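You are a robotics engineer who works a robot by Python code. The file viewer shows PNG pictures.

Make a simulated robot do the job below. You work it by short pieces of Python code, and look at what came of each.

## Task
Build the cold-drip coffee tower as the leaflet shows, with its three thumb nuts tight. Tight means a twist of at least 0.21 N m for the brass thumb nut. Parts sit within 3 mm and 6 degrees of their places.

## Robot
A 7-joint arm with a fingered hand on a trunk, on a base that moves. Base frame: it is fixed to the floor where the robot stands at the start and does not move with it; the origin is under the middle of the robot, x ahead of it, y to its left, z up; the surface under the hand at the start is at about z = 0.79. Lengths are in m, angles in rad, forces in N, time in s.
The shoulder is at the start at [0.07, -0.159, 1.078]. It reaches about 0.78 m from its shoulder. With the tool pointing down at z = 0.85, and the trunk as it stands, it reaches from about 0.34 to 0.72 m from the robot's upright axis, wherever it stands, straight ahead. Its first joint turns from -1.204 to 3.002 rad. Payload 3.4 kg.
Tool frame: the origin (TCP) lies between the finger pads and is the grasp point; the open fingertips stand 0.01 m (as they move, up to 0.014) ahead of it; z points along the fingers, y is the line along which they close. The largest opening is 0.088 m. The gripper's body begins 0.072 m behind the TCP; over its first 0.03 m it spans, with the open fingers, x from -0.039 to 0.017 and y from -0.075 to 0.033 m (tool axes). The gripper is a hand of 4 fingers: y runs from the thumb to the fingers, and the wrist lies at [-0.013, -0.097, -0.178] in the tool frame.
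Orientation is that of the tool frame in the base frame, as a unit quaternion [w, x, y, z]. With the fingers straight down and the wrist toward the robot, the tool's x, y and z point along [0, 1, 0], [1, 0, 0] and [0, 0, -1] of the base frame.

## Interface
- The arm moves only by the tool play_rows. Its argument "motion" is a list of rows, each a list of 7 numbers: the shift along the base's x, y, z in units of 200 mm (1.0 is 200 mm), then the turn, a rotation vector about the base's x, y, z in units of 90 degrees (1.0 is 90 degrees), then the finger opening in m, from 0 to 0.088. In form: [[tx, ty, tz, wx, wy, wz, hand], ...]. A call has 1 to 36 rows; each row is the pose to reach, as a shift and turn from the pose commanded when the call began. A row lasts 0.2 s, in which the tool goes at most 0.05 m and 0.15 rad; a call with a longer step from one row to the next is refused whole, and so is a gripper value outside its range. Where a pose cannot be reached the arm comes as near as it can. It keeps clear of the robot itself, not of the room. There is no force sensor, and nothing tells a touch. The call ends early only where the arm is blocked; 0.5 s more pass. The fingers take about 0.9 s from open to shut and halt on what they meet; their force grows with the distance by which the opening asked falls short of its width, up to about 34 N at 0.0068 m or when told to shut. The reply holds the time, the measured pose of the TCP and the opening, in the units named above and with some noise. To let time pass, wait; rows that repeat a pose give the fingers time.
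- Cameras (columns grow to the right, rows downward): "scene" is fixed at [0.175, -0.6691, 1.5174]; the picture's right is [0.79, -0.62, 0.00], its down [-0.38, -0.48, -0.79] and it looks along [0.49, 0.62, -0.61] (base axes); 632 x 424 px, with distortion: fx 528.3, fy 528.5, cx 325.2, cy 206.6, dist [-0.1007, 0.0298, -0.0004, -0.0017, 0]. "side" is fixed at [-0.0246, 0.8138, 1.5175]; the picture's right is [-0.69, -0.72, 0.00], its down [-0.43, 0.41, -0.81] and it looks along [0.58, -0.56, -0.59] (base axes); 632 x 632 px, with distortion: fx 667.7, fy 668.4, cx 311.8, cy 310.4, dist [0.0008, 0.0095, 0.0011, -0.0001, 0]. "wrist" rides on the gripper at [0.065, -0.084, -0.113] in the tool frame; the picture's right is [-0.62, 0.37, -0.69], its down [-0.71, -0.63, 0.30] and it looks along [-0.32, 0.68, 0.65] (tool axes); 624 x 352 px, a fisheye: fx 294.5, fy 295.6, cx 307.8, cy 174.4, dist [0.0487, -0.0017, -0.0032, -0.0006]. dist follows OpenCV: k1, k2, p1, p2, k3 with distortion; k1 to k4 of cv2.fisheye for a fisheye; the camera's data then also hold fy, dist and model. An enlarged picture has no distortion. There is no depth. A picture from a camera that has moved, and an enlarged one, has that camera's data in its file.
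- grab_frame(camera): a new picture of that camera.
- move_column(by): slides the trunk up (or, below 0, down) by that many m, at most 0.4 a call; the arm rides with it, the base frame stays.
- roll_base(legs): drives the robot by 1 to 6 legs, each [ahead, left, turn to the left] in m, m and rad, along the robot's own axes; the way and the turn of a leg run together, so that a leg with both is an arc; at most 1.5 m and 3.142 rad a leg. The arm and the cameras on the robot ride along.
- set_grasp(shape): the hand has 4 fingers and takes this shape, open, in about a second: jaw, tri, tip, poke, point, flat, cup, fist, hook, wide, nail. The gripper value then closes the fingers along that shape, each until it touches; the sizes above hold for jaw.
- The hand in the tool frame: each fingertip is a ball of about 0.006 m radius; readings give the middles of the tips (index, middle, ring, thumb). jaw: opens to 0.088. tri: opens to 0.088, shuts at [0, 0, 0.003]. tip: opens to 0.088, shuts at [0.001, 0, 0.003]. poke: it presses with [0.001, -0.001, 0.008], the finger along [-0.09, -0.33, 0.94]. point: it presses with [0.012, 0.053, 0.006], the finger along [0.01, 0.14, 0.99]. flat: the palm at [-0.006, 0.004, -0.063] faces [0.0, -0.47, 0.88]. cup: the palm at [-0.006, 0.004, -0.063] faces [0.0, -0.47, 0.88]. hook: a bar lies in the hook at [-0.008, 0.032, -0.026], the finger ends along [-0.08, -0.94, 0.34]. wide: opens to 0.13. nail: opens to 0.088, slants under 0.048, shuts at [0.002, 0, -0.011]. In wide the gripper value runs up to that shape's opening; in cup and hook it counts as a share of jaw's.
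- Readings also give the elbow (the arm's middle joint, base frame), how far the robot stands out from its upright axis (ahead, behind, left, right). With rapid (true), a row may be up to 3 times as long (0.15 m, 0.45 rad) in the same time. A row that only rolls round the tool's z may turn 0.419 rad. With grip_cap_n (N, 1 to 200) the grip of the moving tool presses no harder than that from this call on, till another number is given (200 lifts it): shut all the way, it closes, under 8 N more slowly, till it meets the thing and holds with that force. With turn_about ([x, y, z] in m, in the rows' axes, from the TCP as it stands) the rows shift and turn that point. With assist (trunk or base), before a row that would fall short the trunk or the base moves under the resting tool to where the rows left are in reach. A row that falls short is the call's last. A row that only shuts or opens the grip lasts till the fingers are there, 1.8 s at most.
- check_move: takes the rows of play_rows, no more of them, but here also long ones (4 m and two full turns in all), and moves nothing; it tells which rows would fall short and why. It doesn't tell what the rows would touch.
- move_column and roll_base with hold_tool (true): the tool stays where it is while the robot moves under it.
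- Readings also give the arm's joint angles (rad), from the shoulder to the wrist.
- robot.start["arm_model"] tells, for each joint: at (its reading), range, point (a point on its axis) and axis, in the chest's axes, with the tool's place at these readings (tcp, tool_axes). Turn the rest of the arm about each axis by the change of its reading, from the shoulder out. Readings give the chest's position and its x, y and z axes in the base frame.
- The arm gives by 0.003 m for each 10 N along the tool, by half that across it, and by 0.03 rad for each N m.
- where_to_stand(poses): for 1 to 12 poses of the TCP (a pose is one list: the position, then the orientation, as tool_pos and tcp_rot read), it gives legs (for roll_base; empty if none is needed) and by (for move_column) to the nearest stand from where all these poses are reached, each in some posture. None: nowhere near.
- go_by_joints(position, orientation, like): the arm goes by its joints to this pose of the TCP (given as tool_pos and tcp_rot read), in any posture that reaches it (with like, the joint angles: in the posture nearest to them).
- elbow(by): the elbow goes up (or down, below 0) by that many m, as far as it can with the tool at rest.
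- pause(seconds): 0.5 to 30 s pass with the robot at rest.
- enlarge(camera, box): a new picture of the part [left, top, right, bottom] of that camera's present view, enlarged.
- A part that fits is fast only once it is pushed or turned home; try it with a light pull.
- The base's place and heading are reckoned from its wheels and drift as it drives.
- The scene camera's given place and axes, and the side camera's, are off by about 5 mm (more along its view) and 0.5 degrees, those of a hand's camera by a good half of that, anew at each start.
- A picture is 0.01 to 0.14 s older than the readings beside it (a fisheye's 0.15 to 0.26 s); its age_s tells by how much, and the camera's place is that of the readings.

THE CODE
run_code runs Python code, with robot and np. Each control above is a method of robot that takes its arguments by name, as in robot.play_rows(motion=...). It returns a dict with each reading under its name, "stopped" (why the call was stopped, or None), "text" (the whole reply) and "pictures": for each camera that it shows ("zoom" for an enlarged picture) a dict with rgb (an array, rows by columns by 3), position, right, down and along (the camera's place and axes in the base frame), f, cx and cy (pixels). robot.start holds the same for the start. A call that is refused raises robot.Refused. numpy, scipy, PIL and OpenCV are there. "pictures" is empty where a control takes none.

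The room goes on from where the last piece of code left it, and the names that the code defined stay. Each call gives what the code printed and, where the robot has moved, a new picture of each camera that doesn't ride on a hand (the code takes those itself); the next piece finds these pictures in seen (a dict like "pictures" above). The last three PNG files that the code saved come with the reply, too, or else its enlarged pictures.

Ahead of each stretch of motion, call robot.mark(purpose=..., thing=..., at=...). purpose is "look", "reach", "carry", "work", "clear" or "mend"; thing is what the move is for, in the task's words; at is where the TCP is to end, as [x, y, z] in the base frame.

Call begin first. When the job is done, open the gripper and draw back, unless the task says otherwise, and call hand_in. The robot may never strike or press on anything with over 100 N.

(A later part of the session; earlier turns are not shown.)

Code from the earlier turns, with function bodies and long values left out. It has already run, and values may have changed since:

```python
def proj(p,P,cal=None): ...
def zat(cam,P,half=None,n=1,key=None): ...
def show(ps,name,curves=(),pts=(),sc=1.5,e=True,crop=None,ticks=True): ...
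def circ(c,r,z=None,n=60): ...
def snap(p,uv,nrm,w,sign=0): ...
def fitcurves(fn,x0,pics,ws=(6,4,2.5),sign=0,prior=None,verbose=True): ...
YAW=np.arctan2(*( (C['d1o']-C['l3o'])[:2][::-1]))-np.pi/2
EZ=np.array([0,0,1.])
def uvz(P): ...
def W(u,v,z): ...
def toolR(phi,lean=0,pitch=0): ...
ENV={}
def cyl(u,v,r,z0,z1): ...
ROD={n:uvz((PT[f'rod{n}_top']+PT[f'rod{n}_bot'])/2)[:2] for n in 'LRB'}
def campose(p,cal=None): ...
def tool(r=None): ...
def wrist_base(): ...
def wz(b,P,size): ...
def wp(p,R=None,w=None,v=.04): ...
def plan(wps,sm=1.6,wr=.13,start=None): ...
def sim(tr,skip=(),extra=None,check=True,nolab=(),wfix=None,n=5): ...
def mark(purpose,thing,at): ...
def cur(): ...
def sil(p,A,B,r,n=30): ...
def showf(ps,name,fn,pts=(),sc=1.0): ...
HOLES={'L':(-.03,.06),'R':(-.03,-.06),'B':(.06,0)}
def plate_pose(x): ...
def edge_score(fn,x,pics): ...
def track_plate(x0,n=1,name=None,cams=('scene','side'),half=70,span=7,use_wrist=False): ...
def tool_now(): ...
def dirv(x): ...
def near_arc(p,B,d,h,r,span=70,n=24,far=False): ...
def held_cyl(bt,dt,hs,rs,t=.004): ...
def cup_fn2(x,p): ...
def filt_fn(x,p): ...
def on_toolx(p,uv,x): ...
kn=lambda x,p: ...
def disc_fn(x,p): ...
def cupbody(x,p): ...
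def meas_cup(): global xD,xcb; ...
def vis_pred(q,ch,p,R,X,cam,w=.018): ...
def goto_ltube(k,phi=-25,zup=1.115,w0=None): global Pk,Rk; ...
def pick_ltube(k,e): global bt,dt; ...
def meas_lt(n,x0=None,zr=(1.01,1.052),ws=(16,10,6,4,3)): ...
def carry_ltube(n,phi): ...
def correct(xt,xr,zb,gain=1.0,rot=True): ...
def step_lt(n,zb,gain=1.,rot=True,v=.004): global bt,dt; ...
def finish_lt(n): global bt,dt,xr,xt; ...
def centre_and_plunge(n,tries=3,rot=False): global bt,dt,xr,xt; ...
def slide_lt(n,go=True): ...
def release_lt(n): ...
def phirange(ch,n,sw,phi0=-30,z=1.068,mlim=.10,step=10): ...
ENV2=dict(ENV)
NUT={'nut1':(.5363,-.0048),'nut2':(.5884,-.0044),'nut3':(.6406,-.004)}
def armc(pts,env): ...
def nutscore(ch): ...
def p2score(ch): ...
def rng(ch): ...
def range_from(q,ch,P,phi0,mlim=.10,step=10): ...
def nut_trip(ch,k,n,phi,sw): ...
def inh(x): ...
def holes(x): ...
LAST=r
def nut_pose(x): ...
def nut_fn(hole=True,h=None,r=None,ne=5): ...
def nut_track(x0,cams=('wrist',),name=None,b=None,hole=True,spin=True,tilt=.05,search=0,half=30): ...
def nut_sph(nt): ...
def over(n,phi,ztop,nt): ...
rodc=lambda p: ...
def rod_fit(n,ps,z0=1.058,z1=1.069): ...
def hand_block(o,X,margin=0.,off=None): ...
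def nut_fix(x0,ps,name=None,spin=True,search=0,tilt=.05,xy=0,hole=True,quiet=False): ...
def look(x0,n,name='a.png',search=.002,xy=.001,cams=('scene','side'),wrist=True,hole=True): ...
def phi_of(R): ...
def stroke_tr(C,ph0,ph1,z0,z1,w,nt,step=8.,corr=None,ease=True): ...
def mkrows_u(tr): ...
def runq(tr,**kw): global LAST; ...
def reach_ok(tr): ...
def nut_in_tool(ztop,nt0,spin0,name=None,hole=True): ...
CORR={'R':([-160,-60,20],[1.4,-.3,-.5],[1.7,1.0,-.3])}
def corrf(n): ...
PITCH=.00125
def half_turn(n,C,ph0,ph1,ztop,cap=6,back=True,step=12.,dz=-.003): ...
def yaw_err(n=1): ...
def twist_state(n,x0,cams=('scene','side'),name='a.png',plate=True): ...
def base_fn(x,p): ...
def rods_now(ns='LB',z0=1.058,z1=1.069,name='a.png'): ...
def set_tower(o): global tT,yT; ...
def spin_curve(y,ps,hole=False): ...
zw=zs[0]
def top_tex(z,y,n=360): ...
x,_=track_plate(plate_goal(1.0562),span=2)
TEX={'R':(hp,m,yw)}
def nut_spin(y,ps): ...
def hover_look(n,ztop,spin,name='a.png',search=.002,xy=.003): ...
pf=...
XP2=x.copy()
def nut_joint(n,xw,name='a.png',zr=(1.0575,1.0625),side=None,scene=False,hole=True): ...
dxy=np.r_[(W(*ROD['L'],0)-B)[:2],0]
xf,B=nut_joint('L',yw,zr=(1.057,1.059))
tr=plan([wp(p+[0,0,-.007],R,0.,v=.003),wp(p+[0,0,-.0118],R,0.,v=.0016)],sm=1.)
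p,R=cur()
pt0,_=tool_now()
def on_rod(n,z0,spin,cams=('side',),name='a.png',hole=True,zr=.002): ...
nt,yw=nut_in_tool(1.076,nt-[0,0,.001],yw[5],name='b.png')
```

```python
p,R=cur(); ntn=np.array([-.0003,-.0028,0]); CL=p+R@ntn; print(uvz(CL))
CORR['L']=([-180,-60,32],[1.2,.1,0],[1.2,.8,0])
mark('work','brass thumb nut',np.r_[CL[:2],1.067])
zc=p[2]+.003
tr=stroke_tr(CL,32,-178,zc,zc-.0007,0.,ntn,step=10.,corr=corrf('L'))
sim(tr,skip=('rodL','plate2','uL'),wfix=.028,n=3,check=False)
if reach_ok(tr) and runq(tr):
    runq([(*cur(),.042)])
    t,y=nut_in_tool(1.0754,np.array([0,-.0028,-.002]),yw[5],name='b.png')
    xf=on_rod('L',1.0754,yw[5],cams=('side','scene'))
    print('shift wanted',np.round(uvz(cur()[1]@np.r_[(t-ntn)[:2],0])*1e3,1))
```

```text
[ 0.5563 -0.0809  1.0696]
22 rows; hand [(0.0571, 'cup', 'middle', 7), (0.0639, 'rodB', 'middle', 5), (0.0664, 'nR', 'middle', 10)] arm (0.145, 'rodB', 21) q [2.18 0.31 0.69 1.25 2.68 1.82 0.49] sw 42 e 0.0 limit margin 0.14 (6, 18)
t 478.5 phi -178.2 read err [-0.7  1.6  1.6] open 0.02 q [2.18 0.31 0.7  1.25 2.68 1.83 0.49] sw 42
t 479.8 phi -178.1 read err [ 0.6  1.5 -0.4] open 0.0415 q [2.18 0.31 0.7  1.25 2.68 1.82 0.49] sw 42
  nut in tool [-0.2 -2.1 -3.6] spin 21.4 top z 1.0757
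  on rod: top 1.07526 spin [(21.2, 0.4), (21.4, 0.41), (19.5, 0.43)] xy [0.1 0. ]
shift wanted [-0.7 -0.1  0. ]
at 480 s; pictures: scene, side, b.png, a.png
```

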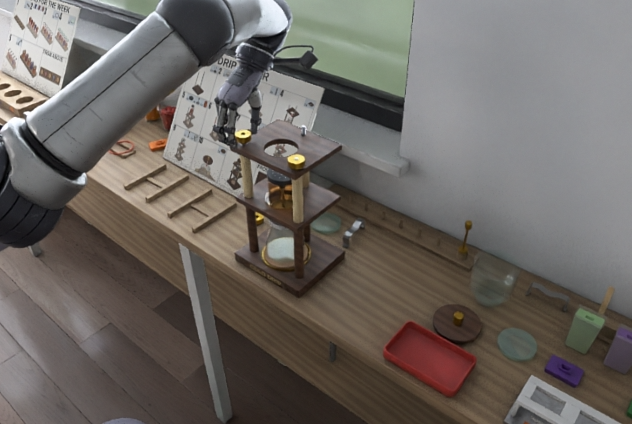

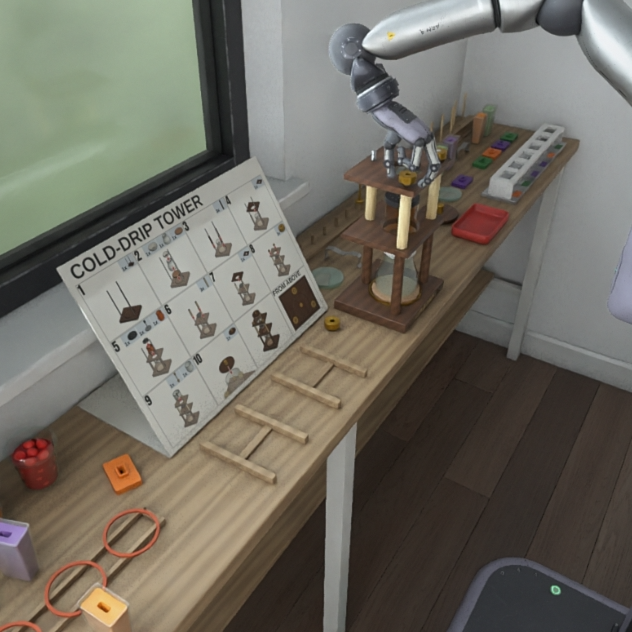

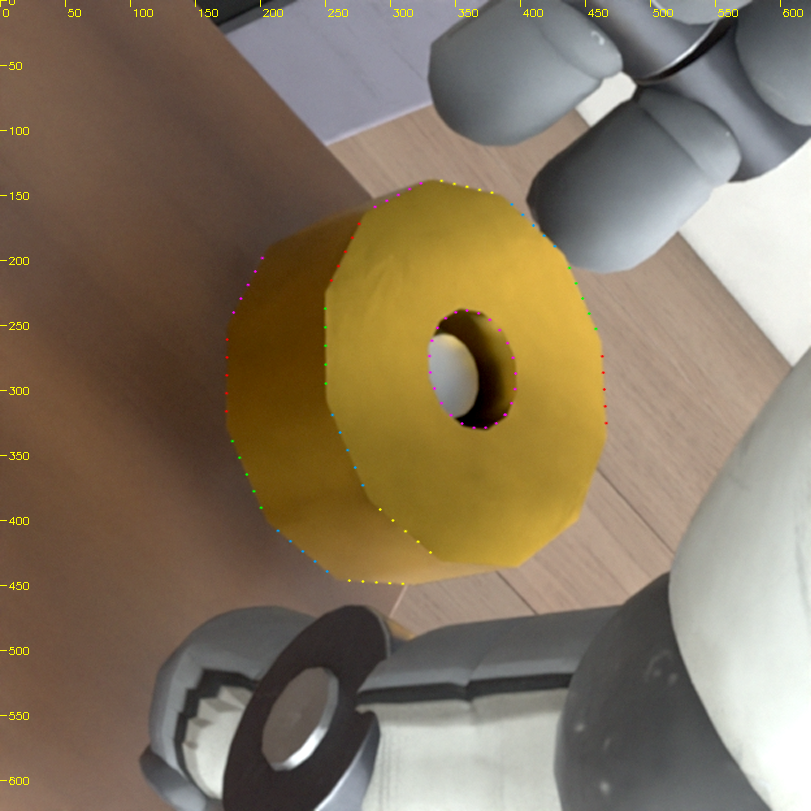

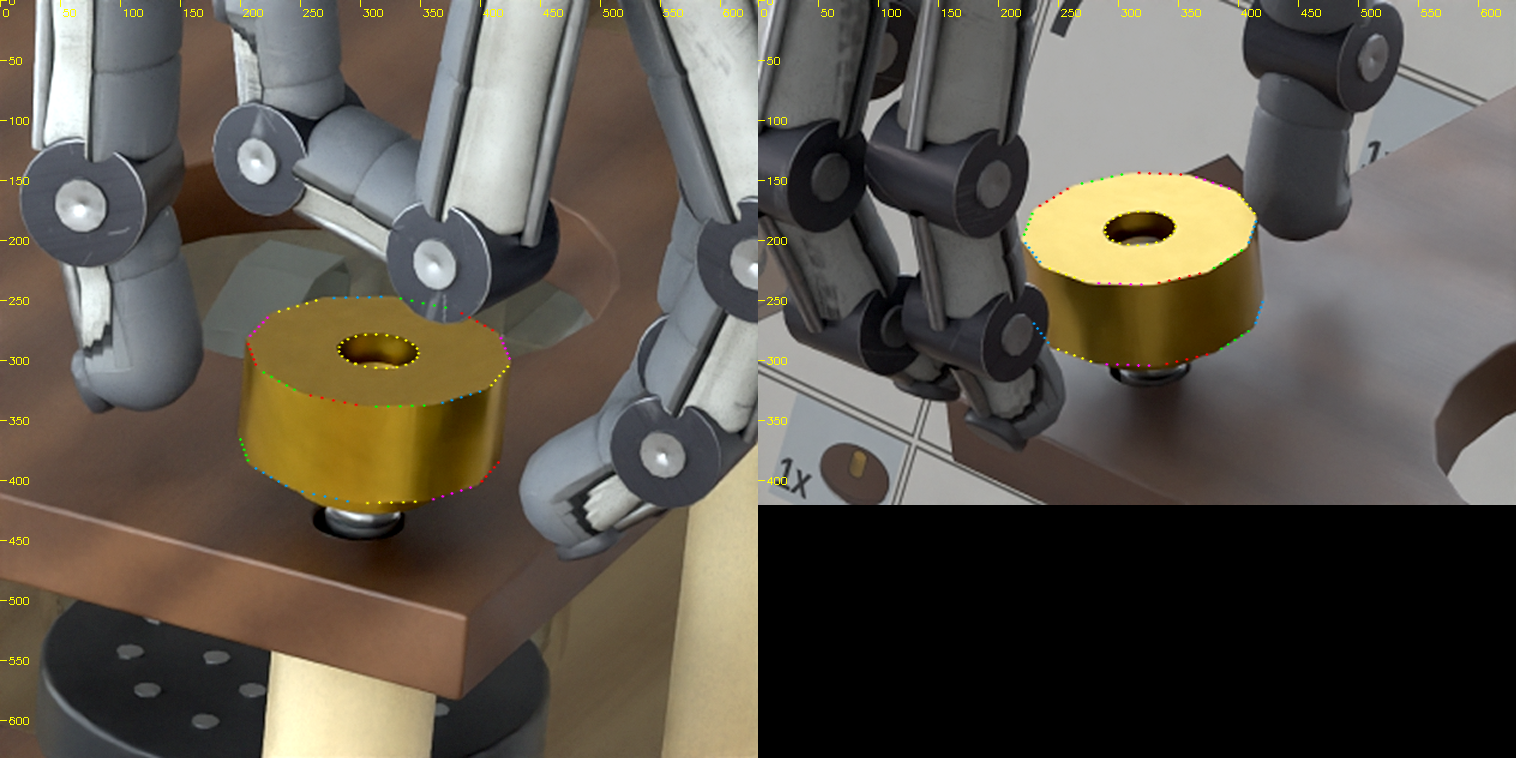

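```python
CORR['L']=([-180,-60,32],[.7,.1,0],[1.1,.8,0])
zt=xf[2]; dz=-.003
tr=stroke_tr(CL,-178,32,zt+dz,zt+dz,.042,ntn,step=18.,corr=corrf('L'))
ok=reach_ok(tr) and runq(tr)
t,y=nut_in_tool(zt,np.array([0,-.0028,-.003]),xf[5]); print('shift wanted',np.round(uvz(cur()[1]@np.r_[(t-ntn)[:2],0])*1e3,1))
TOT=207.
for i in range(6):
    if not ok or np.linalg.norm((t-ntn)[:2])>.003: break
    ok=half_turn('L',CL,32,-178,zt); zt-=PITCH*207/360; s0=xf[5]
    if i in(1,4,5):
        x0=xf; xf=on_rod('L',zt,xf[5],hole=False,zr=.001); print('expected',round(zt,5)); t,y=nut_in_tool(zt,np.array([0,-.0028,-.003]),xf[5],hole=False)
        if abs(xf[2]-zt)>.0005: break
```

```text
t 483.0 phi 32.1 read err [1.4 0.7 0.8] open 0.0423 q [ 2.44  1.01  0.8   2.13  1.63  0.78 -2.64] sw 69
  nut in tool [-0.3 -3.7 -2.6] spin 22.1 top z 1.0751
shift wanted [-0.8 -0.5 -0. ]
t 484.9 phi 32.0 read err [1.3 0.7 0.6] open 0.0208 q [ 2.44  1.01  0.8   2.13  1.63  0.78 -2.63] sw 69
t 489.3 phi -178.2 read err [-0.5  2.1  1.6] open 0.0183 q [2.19 0.31 0.69 1.26 2.69 1.81 0.49] sw 41
t 490.7 phi -178.0 read err [-0.7  2.   0.2] open 0.0413 q [2.19 0.31 0.69 1.26 2.69 1.81 0.49] sw 41
t 493.9 phi 32.1 read err [-0.   2.   0.9] open 0.0415 q [ 2.43  1.02  0.82  2.13  1.63  0.78 -2.64] sw 70
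t 495.8 phi 32.0 read err [-0.   1.5  0.8] open 0.0179 q [ 2.43  1.02  0.82  2.13  1.63  0.79 -2.64] sw 70
t 500.2 phi -177.9 read err [1.6 2.1 0.5] open 0.0172 q [2.2  0.3  0.67 1.25 2.7  1.82 0.48] sw 40
t 501.5 phi -177.9 read err [-0.2  1.8  0.2] open 0.0414 q [2.2  0.3  0.67 1.25 2.7  1.81 0.48] sw 40
t 504.7 phi 31.9 read err [0.8 2.2 0.7] open 0.0418 q [ 2.44  1.01  0.8   2.13  1.63  0.78 -2.63] sw 69
  on rod: top 1.07402 spin [(1.4, 0.23), (1.5, 0.25), (29.8, 0.31)] xy [0.1 0.3]
expected 1.07382
  nut in tool [-0.1 -4.3 -1.9] spin 2.6 top z 1.0734
t 506.6 phi 31.9 read err [0.6 1.9 0.4] open 0.019 q [ 2.44  1.01  0.8   2.13  1.63  0.78 -2.63] sw 69
t 510.9 phi -178.2 read err [1.  0.6 0.7] open 0.0178 q [2.19 0.3  0.68 1.25 2.7  1.82 0.48] sw 41
t 512.3 phi -178.0 read err [0.5 1.9 0.3] open 0.0416 q [2.19 0.3  0.68 1.25 2.7  1.82 0.48] sw 40
t 515.5 phi 32.1 read err [0.1 1.  1.9] open 0.0416 q [ 2.44  1.01  0.81  2.13  1.64  0.78 -2.64] sw 69
t 517.4 phi 32.0 read err [-0.9  0.5  0. ] open 0.0218 q [ 2.44  1.02  0.8   2.13  1.64  0.78 -2.64] sw 69
t 521.7 phi -177.6 read err [1.3 2.7 0.8] open 0.0217 q [2.19 0.3  0.69 1.26 2.68 1.81 0.49] sw 41
t 523.1 phi -178.0 read err [0.4 1.1 1.5] open 0.0417 q [2.19 0.31 0.69 1.25 2.69 1.81 0.48] sw 41
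t 526.4 phi 32.1 read err [-0.   1.   1.7] open 0.042 q [ 2.45  1.01  0.78  2.13  1.64  0.76 -2.64] sw 68
t 528.1 phi 32.1 read err [-0.2  0.9  1.4] open 0.0216 q [ 2.45  1.    0.78  2.13  1.64  0.76 -2.64] sw 68
t 532.5 phi -177.9 read err [0.  0.  1.3] open 0.019 q [2.19 0.3  0.67 1.26 2.7  1.81 0.48] sw 40
t 533.8 phi -177.8 read err [2.5 0.8 1.3] open 0.0421 q [2.19 0.3  0.67 1.26 2.7  1.8  0.48] sw 40
t 537.1 phi 32.1 read err [ 0.9  0.8 -0.5] open 0.0426 q [ 2.44  1.01  0.78  2.13  1.62  0.76 -2.63] sw 69
  on rod: top 1.07193 spin [(24.7, 0.15), (25.2, 0.15), (25.0, 0.17)] xy [0.1 0.4]
expected 1.07167
  nut in tool [ 0.  -3.7 -2.6] spin 25.5 top z 1.0715
t 538.9 phi 32.0 read err [ 1.4  0.9 -0.4] open 0.0209 q [ 2.44  1.01  0.79  2.13  1.62  0.76 -2.63] sw 68
t 543.5 phi -178.0 read err [-0.8  1.7  0.4] open 0.0207 q [2.19 0.3  0.67 1.25 2.7  1.81 0.48] sw 40
t 544.8 phi -178.0 read err [2.2 1.4 0.1] open 0.0418 q [2.19 0.3  0.67 1.26 2.69 1.81 0.48] sw 40
t 548.8 phi 32.1 read err [-0.6  1.6  0.1] open 0.0423 q [ 2.46  1.    0.77  2.14  1.63  0.76 -2.63] sw 68
  on rod: top 1.07127 spin [(2.7, 0.2), (2.8, 0.23), (2.6, 0.25)] xy [0.1 0.4]
expected 1.07095
  nut in tool [-0.4 -3.2 -2.8] spin 3.1 top z 1.0715
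at 549 s; pictures: scene, side, a.png
```

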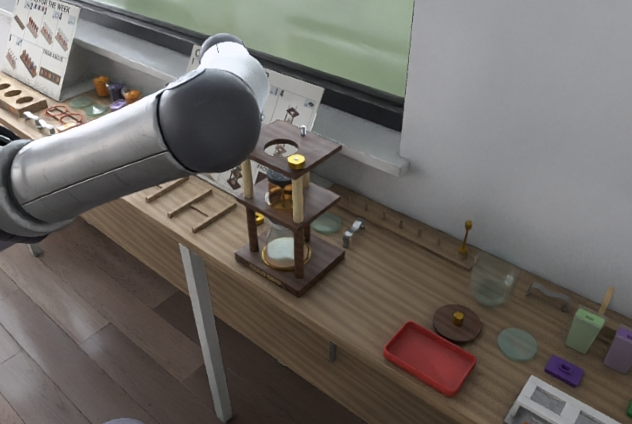

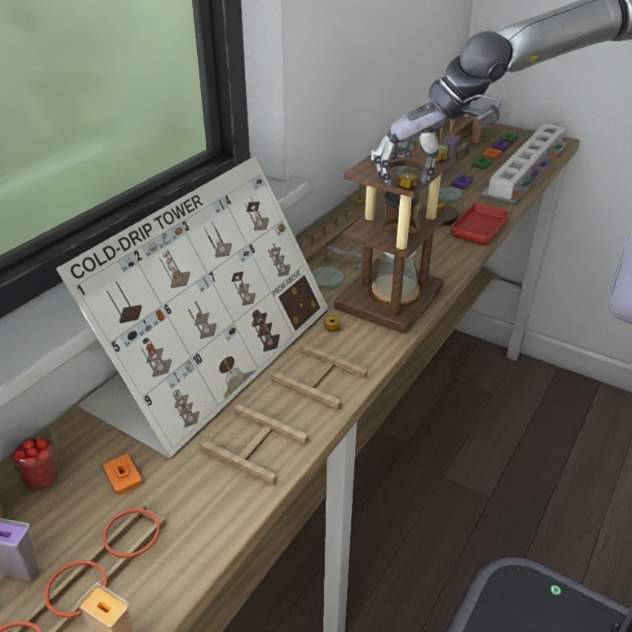

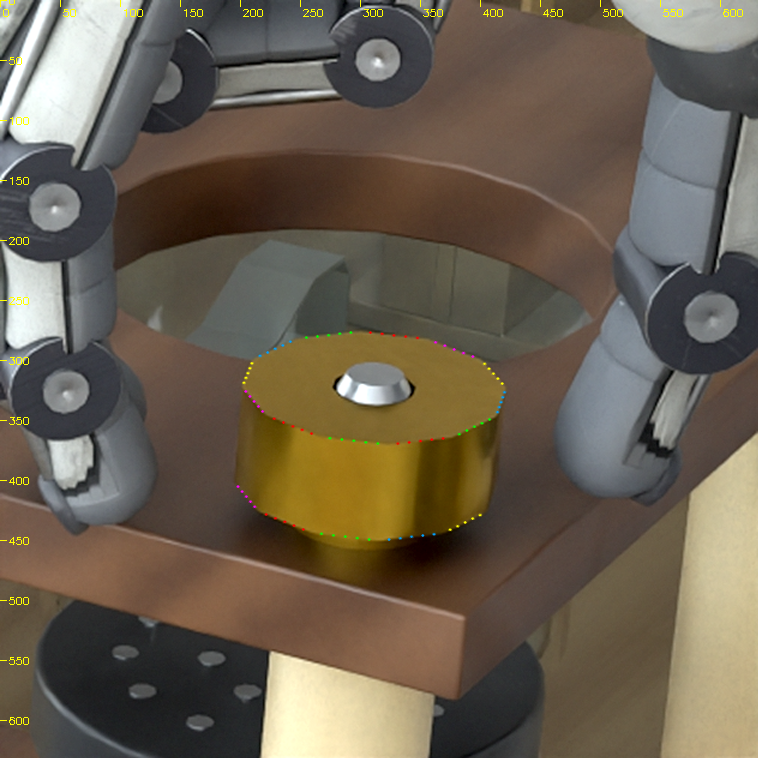

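```python
def wrist_spin(nt0,spin0,name=None):
    bb=wrist_base(); pt,Rt=tool_now(); P0=pt+Rt@nt0; z=wz(bb,P0-[0,0,.004],.027)
    y=nut_fix(np.r_[P0,0,0,spin0],[z],name,search=.001,xy=.003,tilt=.005,hole=False,quiet=True); t=(y[:3]-pt)@Rt
    return t,y
def firm_step(n,C,ph0,ph1,zc,st,step=5.,name='a.png'):
    tr=stroke_tr(C,ph0,ph1,zc,zc,0.,ntn,step=step,corr=corrf(n))
    if not runq(tr): return None
    d=ph0-ph1; t,y=wrist_spin(st['t'],st['spin']-np.radians(d),name)
    lag=(np.degrees(y[5]-st['spin'])+d+8)%30-8; st['t']=t; st['spin']=y[5]; st['tot']+=d-lag
    er=uvz(tool(LAST)[0]-cur()[0])
    print('  hand',d,'nut',round(d-lag,1),'total',round(st['tot'],1),'in tool',np.round(t*1e3,1),'yaw err',yaw_err(),'tips x',np.round(np.array(LAST['fingertips'])[[0,1,3],0]*1e3,1)); return lag,er
zc=1.0709-.0035
runq([(*cur(),0.)],grip_cap_n=18)
t,y=wrist_spin(t,xf[5]); print(np.round(t*1e3,1),np.degrees(y[5]-YAW)%30,yaw_err())
st=dict(t=t,spin=y[5],tot=0.)
ph=32
for d in(40,40,15,15,15,15,15,15,15):
    o=firm_step('L',CL,ph,ph-d,zc,st,step=6. if d>20 else 4.); ph-=d
    if o is None or o[0]>(12 if d>20 else 7.5) or np.linalg.norm(o[1][:2]-[.0002,.0013])>.003: break
print(ph)
```

```text
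t 551.4 phi 32.0 read err [-0.8  1.9 -0. ] open 0.0168 q [ 2.46  1.    0.77  2.13  1.63  0.75 -2.63] sw 68
[-0.1 -3.3 -3.5] 3.9782149539556855 (0.02, -0.01)
t 553.5 phi -7.8 read err [-0.8  2.7  0.3] open 0.0157 q [ 2.51  0.78  0.76  2.21  1.35  1.05 -1.61] sw 57
  hand 40 nut 33.9 total 33.9 in tool [-0.9 -3.5 -3.5] yaw err (0.08, 0.22) tips x [ 7.7 -8.2 -1.3]
t 556.2 phi -48.1 read err [1.1 3.5 1.4] open 0.0162 q [ 2.46  0.5   0.8   2.06  1.58  1.38 -1.  ] sw 46
  hand 40 nut 35.7 total 69.6 in tool [-1.4 -4.2 -3.5] yaw err (-0.01, -0.06) tips x [ 7.3 -8.2 -1.3]
t 557.6 phi -62.4 read err [1.8 3.5 1.2] open 0.0162 q [ 2.43  0.42  0.8   1.96  1.71  1.48 -0.84] sw 44
  hand 15 nut 12.9 total 82.5 in tool [-2.4 -4.1 -3.8] yaw err (0.62, 0.62) tips x [ 7.3 -8.2  0.4]
t 558.9 phi -77.4 read err [1.8 2.3 0. ] open 0.0157 q [ 2.39  0.35  0.8   1.84  1.84  1.57 -0.68] sw 42
  hand 15 nut 8.3 total 90.9 in tool [-3.4 -3.9 -3.6] yaw err (0.63, 0.57) tips x [ 6.4 -5.8 -2.3]
t 560.3 phi -92.6 read err [2.3 1.9 0. ] open 0.0167 q [ 2.35  0.3   0.79  1.72  1.98  1.65 -0.52] sw 41
  hand 15 nut 11.4 total 102.3 in tool [-3.9 -3.6 -3.5] yaw err (0.34, 0.37) tips x [ 6.4 -5.8 -1.4]
t 561.8 phi -107.9 read err [ 5.  -5.4 -0.1] open 0.0103 q [ 2.31  0.26  0.77  1.6   2.1   1.73 -0.37] sw 40
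  hand 15 nut 3.5 total 105.8 in tool [-7.2  0.7 -2.1] yaw err (0.08, 0.11) tips x [ 6.1 -8.3 11.6]
-108
at 562 s; pictures: scene, side, a.png
```

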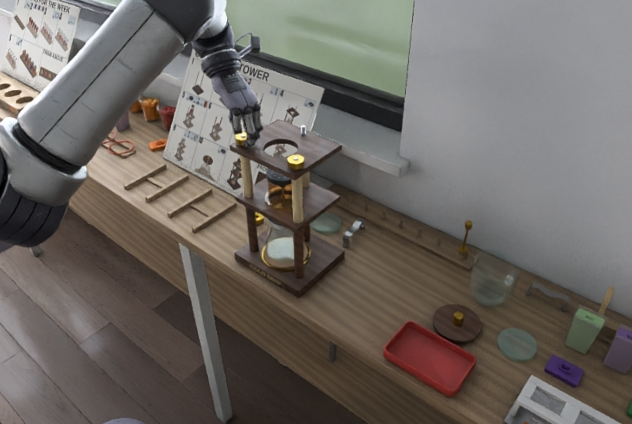

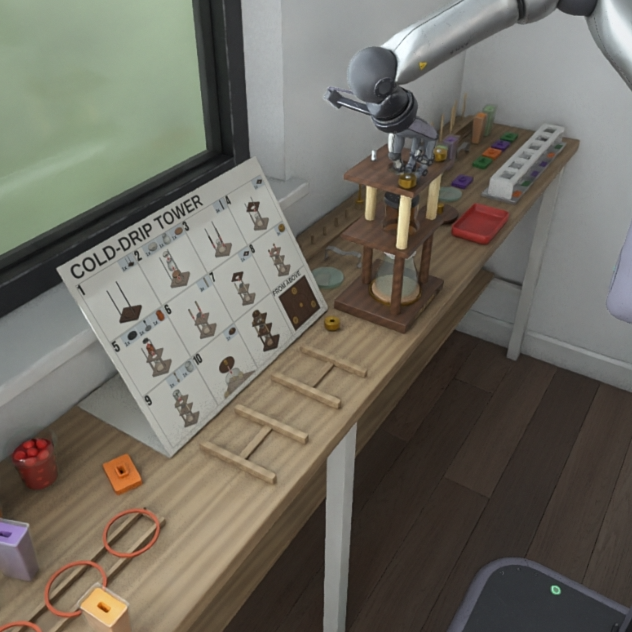

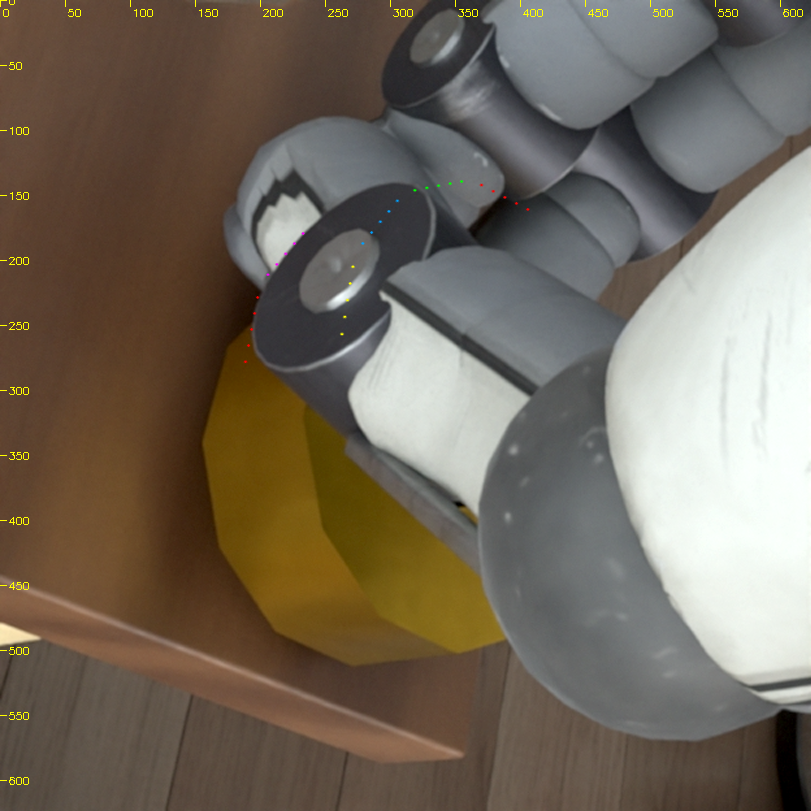

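```python
print(LAST['fingertips'],LAST['opening'])
x,ps=track_plate(XP2,span=3)
pf=[zat(c,W(*ROD['L'],1.072),half=34,n=1) for c in('scene','side')]
show(pf,'a.png',[circ(W(*ROD['L'],1.0707),.014,n=24)],sc=1.3)
pt,Rt=tool_now(); print('rod in tool',np.round((W(*ROD['L'],1.0707)-pt)@Rt*1e3,1))
```

```text
[[0.0061, 0.0047, 0.0016], [-0.0083, 0.0095, 0.002], [-0.0219, -0.0037, -0.055], [0.0116, -0.0003, -0.0026]] 0.0103
plate [ 0.587  -0.1395  1.0559] yaw,roll,pitch [ 0.84 -0.   -0.1 ] score 21.0
rod in tool [-5.8 -3.9 -2.5]
at 562 s; pictures: a.png
```

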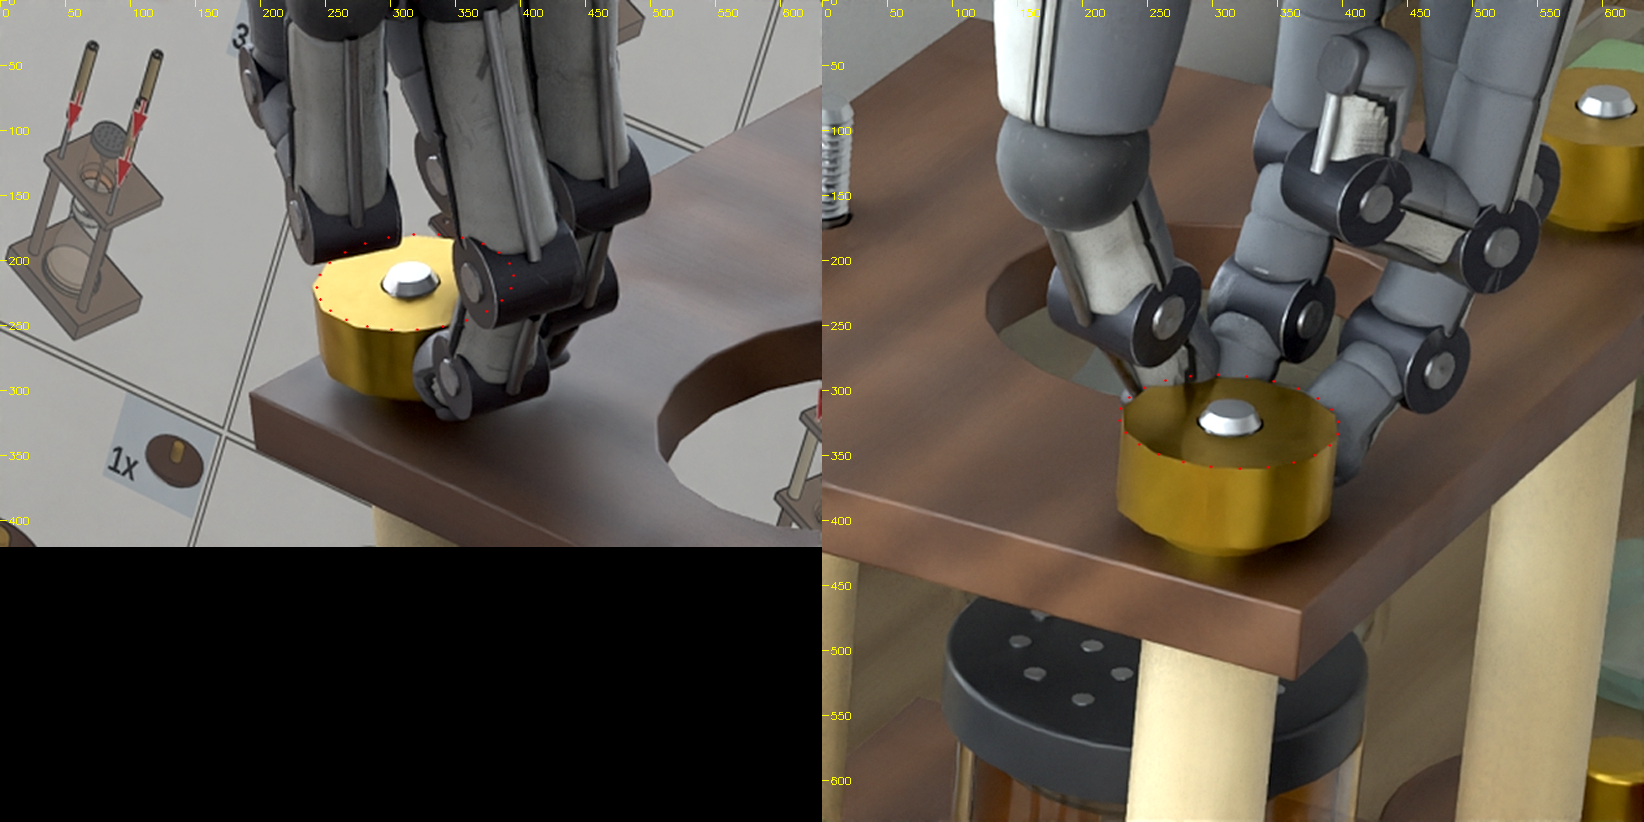

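```python
p,R=cur(); dfl=W(.0048,-.0067,0)
mark('mend','brass thumb nut',np.r_[CL[:2],1.067])
tr=[(p+dfl*.8,R,0.),(p+dfl*1.4+[0,0,.003],R,0.),(p+dfl*1.7+[0,0,.010],R,0.),(p+dfl*1.7+[0,0,.018],R,0.),(p+dfl*1.5+[0,0,.022],R,0.)]
runq(tr,grip_cap_n=3)
ph=-90
Pg,Rg,_=stroke_tr(CL,ph+1,ph,zc,zc,.044,ntn,corr=corrf('L'))[-1]
tr=plan([wp(Pg+[0,0,.022],Rg,.044,v=.003)],sm=1.,wr=.07); runq(tr)
t,y=nut_in_tool(1.0707,np.array([0,-.0028,.019]),st['spin'],hole=False,name='b.png'); print(LAST['fingertips'])
xf=on_rod('L',1.0707,y[5],cams=('side','scene'),hole=False,zr=.001)
x,ps=track_plate(XP2,span=3)
```

```text
t 563.5 phi -107.8 read err [1.6 1.7 1.2] open 0.0001 q [ 2.34  0.28  0.77  1.56  2.11  1.78 -0.43] sw 41
t 565.5 phi -90.0 read err [0.1 0.9 1.4] open 0.0437 q [ 2.39  0.32  0.81  1.72  1.97  1.69 -0.59] sw 42
  nut in tool [-1.2 -5.1 18.5] spin 14.6 top z 1.0703
[[0.0069, 0.0285, 0.003], [-0.0069, 0.0271, 0.0028], [-0.0209, -0.0047, -0.0464], [-0.0005, -0.0288, 0.0032]]
  on rod: top 1.07087 spin [(13.9, 0.31), (13.7, 0.32), (15.2, 0.33)] xy [0.1 0.6]
plate [ 0.588  -0.1387  1.0559] yaw,roll,pitch [ 1.46  0.28 -0.04] score 20.6
at 565 s; pictures: scene, side, b.png, a.png
```

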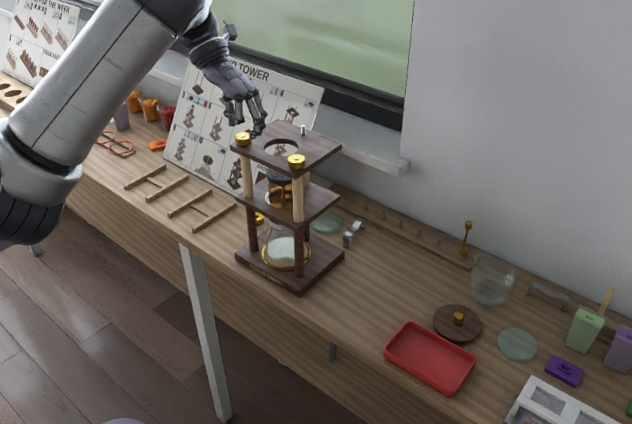

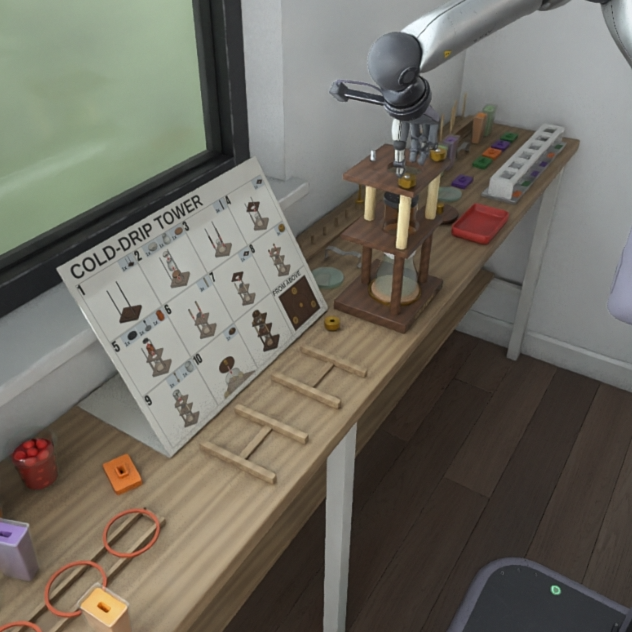

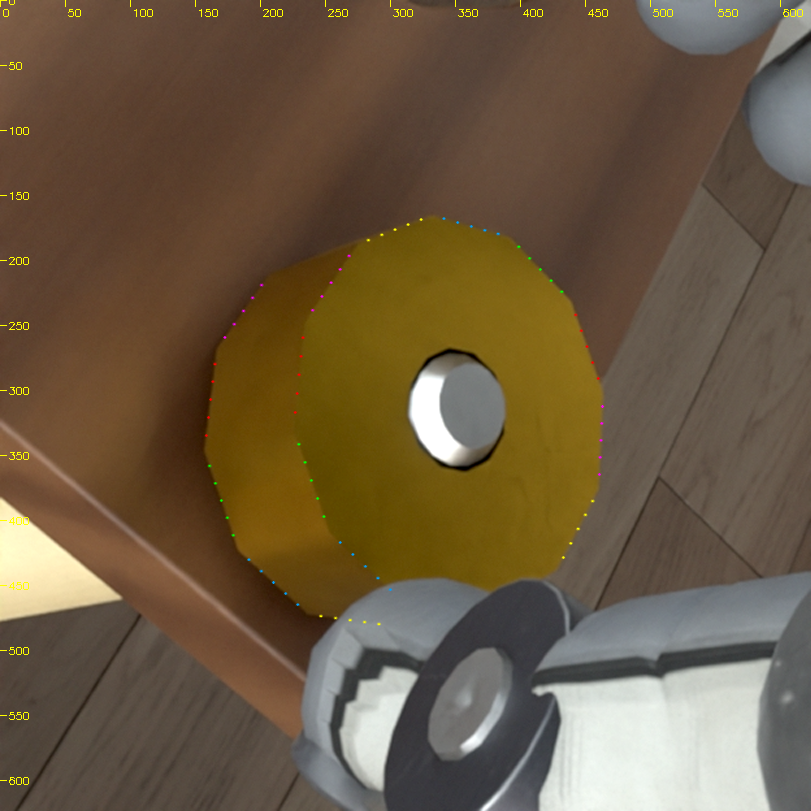

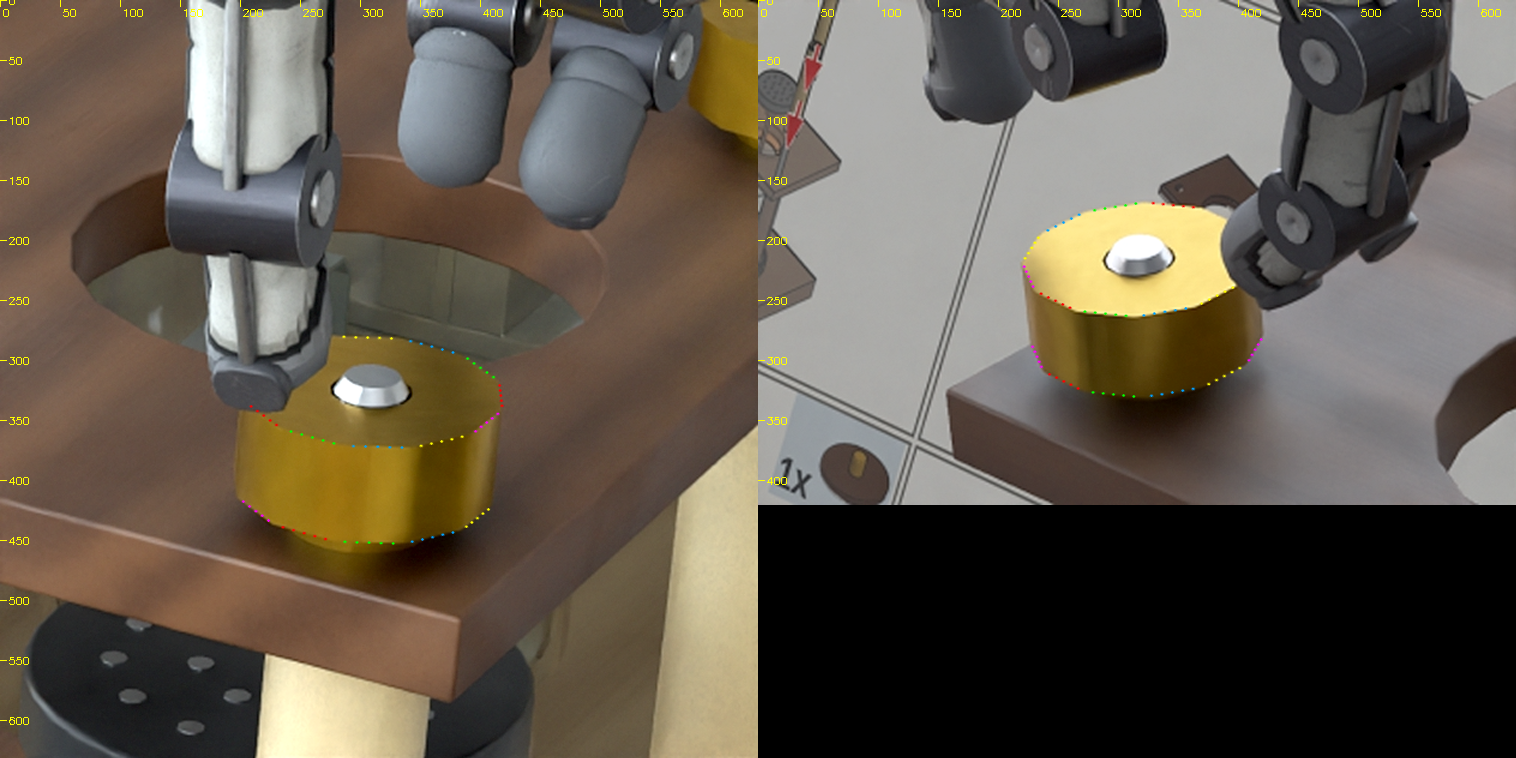

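```python
def protrusion(z,y0,name=None):
    fn0=nut_fn(False); z.pop('vis_n',None)
    def fn(v,p):
        x=np.r_[v[:3],y0[3:5]*0,v[3]]; cs=fn0(x,p)
        if 'use' not in p: p['use']=list(range(len(cs)))
        return [cs[i] for i in p['use']]+[circ(v[:3]+[0,0,v[4]],v[5],n=60)]
    z.pop('use',None); best=max((edge_score(fn,np.r_[y0[:3],y0[5],h,.0028],[z]),h) for h in np.arange(.0012,.0032,.0001))[1]
    v=fitcurves(fn,np.r_[y0[:3],y0[5],best,.0028],[z],ws=(5,4,3,2),verbose=False)
    print('tip over nut',round(v[4]*1e3,3),'r',round(v[5]*1e3,3),'spin',round(np.degrees(v[3]-YAW)%30,1)); z['cs']=fn(v,z); return v
def wrist_avg(P,n=3,size=.02):
    bb=wrist_base(); zs=[wz(bb,P,size) for i in range(n)]; z=zs[0]; z['rgb']=np.mean([q['rgb'].astype(float) for q in zs],0).astype(np.uint8); return z
zR=zw; vR=protrusion(zR,TEX['R'][2])
zL=wrist_avg(y[:3]-[0,0,.002]); vL=protrusion(zL,y)
showf([zR,zL],'a.png',lambda p:p['cs'],sc=1.4)
```

```text
tip over nut 1.659 r 2.965 spin 9.6
tip over nut 1.69 r 2.963 spin 14.6
at 565 s; pictures: a.png
```

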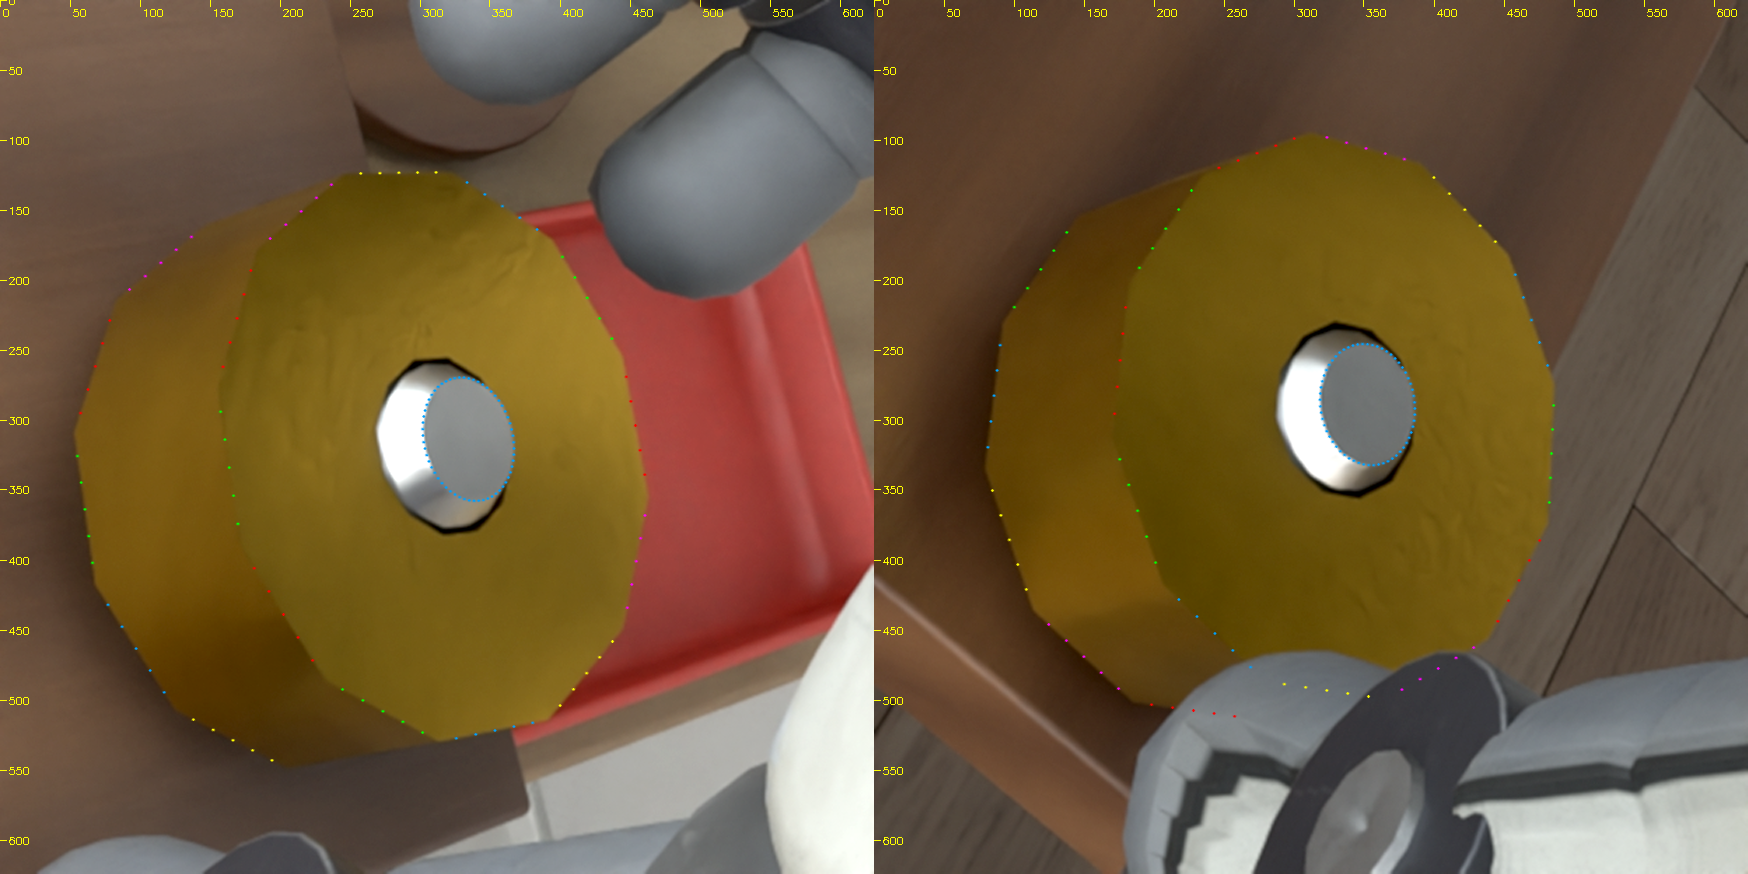

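```python
p,R=cur(); ntg=np.array([0,-.0025,-.0032])
mark('work','brass thumb nut',p+R@(t-ntg))
tr=plan([wp(p+R@np.r_[(t-ntg)[:2],.006],R,.044,v=.008),wp(p+R@(t-ntg),R,.044,v=.008)],sm=1.); runq(tr)
print('free',yaw_err())
runq([(*cur(),0.)],grip_cap_n=12)
t,y=wrist_spin(ntg,y[5]); print(np.round(t*1e3,1),np.degrees(y[5]-YAW)%30,yaw_err(),LAST['fingertips'])
p,R=cur(); ntt=np.r_[t[:2],0]; Ct=p+R@ntt; er0=uvz(tool(LAST)[0]-p)
def test_twist(Ct,ntt,ph,d,st,name='a.png'):
    p,R=cur(); tr=stroke_tr(Ct,ph,ph-d,p[2],p[2],0.,ntt,step=2.5); runq(tr)
    t,y=wrist_spin(st['t'],st['spin']-np.radians(d/2),name); mv=(np.degrees(st['spin']-y[5])+10)%30-10; st['t']=t; st['spin']=y[5]; st['tot']+=mv
    print('  hand',d,'nut',round(mv,1),'total',round(st['tot'],1),'in tool',np.round(t*1e3,1),'yaw err',yaw_err(),'tips',np.round(np.array(LAST['fingertips'])[[0,1,3]]*1e3,1).tolist())
    return mv,uvz(tool(LAST)[0]-cur()[0])
st=dict(t=t,spin=y[5],tot=0.); ph=-90
for i in range(2):
    mv,er=test_twist(Ct,ntt,ph,8,st); ph-=8
    if np.linalg.norm((er-er0)[:2])>.002: break
```

```text
t 567.1 phi -90.0 read err [ 0.8 -0.3  1.3] open 0.0437 q [ 2.35  0.31  0.8   1.74  1.96  1.65 -0.55] sw 42
free (0.09, 0.02)
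t 568.8 phi -90.0 read err [2.  1.3 0.9] open 0.0206 q [ 2.35  0.31  0.8   1.74  1.96  1.65 -0.55] sw 42
[-0.7 -2.  -2.4] 14.152231528029855 (0.08, 0.02) [[0.0071, 0.0148, 0.0026], [-0.0081, 0.0155, 0.0032], [-0.0211, -0.0048, -0.0479], [-0.0001, -0.0187, 0.0028]]
t 572.1 phi -97.7 read err [2.3 1.2 0.9] open 0.019 q [ 2.33  0.28  0.79  1.68  2.03  1.69 -0.47] sw 41
  hand 8 nut 0.5 total 0.5 in tool [-1.  -2.  -2.5] yaw err (0.26, 0.32) tips [[7.9, 15.0, 2.7], [-8.1, 15.5, 3.2], [-1.2, -17.3, 2.0]]
t 573.6 phi -105.7 read err [-0.1  2.  -0.3] open 0.0194 q [ 2.31  0.27  0.78  1.62  2.09  1.72 -0.39] sw 41
  hand 8 nut 0.5 total 0.9 in tool [ 0.8 -2.1 -2.5] yaw err (0.28, 0.29) tips [[6.6, 14.1, 3.2], [-8.3, 13.6, 2.8], [-1.2, -16.2, 1.4]]
at 575 s; pictures: scene, side, a.png
```

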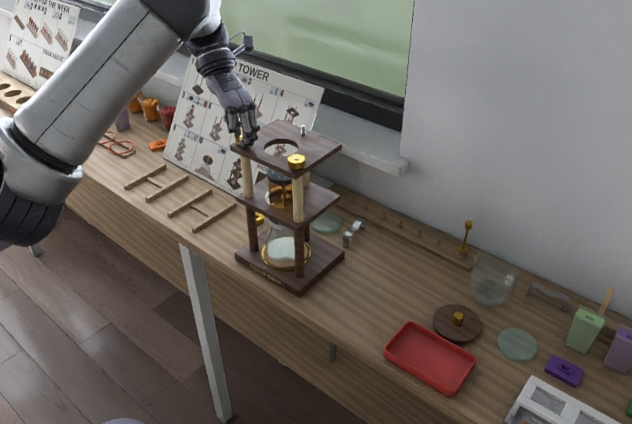

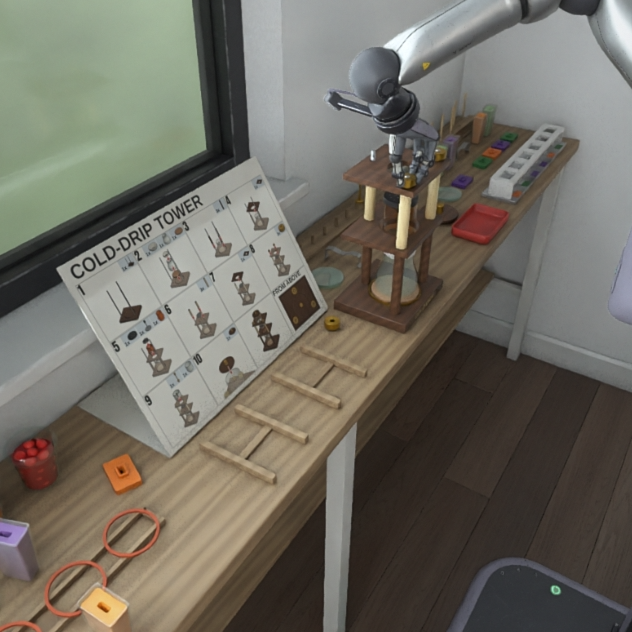

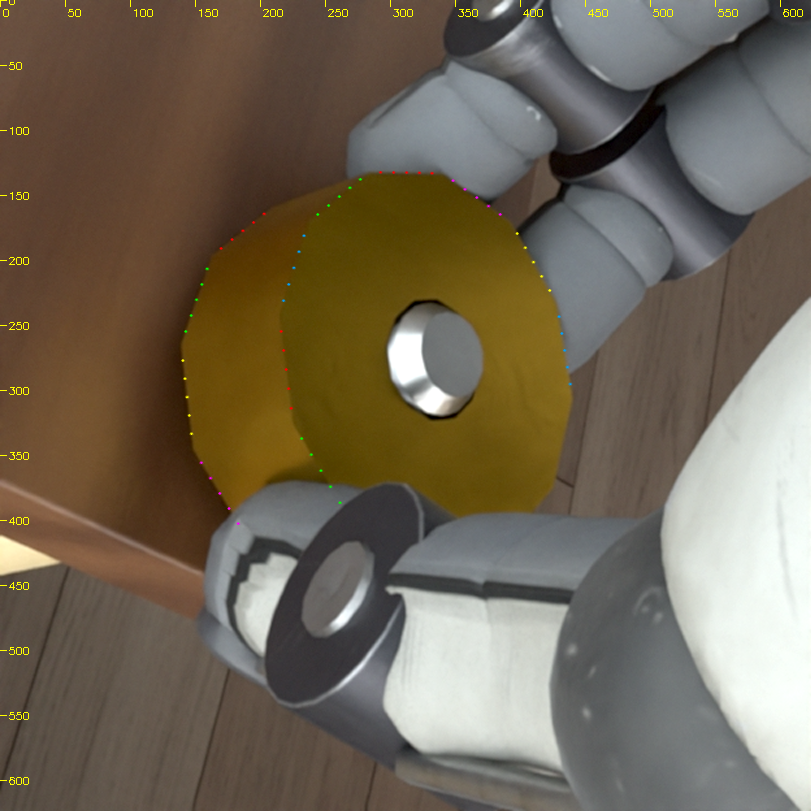

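```python
runq([(*cur(),.042)],grip_cap_n=6); print('unloaded',yaw_err())
x,ps=track_plate(XP2,span=3); XP2=x.copy()
xl=on_rod('L',1.0707,st['spin'],cams=('side','scene'),hole=False,zr=.001,name=None)
xr_=on_rod('R',1.0707,TEX['R'][2][5],cams=('side','scene'),hole=False,zr=.001,name=None)
o=rods_now('B'); o['L']=uvz(xl[:3])[:2]+[.0001,.0002]; o['R']=uvz(xr_[:3])[:2]+[.0001,.0002]; set_tower(o)
ENV['nL']=ENV2['nL']=cyl(*ROD['L'],.014,1.056,1.073)
p,R=cur(); ntp=np.array([0,-.0025,-.002])
for phi in(-74.5,):
    Rn=toolR(phi); Pn=W(*NUT['nut3'],.8055)-Rn@ntp; Ph=Pn+[0,0,.028]
    wps=[wp(p+[0,0,.035],R,.042,v=.025),wp(W(.60,.02,1.10),Rn,.04,v=.05),wp(W(.622,.016,.92),Rn,.04,v=.05),wp(Ph,Rn,.04,v=.03)]
    tr=plan(wps,sm=2.); ok=sim(tr[2:]+[(Pn,Rn,.04)],skip=('nut3','table'),check=False)
```

```text
t 576.2 phi -105.9 read err [0.9 0.9 1.5] open 0.0414 q [ 2.31  0.27  0.78  1.62  2.1   1.73 -0.38] sw 41
unloaded (0.09, 0.06)
plate [ 0.5879 -0.1389  1.056 ] yaw,roll,pitch [ 1.31  0.14 -0.02] score 21.1
  on rod: top 1.07087 spin [(13.2, 0.45), (13.2, 0.47), (13.9, 0.49)] xy [0.2 0.6]
  on rod: top 1.07078 spin [(10.4, 0.4), (9.5, 0.42), (10.8, 0.44)] xy [0.9 0.8]
B [ 0.6476 -0.1379] moved [0.4 1.4]
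tower moved [0.5 0.9] deg 0.39 res {'B': [0.1, -0.1], 'L': [-0.1, 0.1], 'R': [0.0, -0.0]}
14 rows; hand [(0.0095, 'base', 'middle', 13), (0.0116, 'leaf', 'index', 13), (0.0172, 'nL', 'middle', 0), (0.0188, 'rodL', 'middle', 0), (0.0279, 'plate1', 'palm', 10)] arm (0.026, 'rodL', 13) q [ 1.59 -0.12  0.64  1.01  1.66  1.28 -0.69] sw 40 e 0.0 limit margin 0.23 (6, 0)
at 576 s; pictures: scene, side, a.png
```

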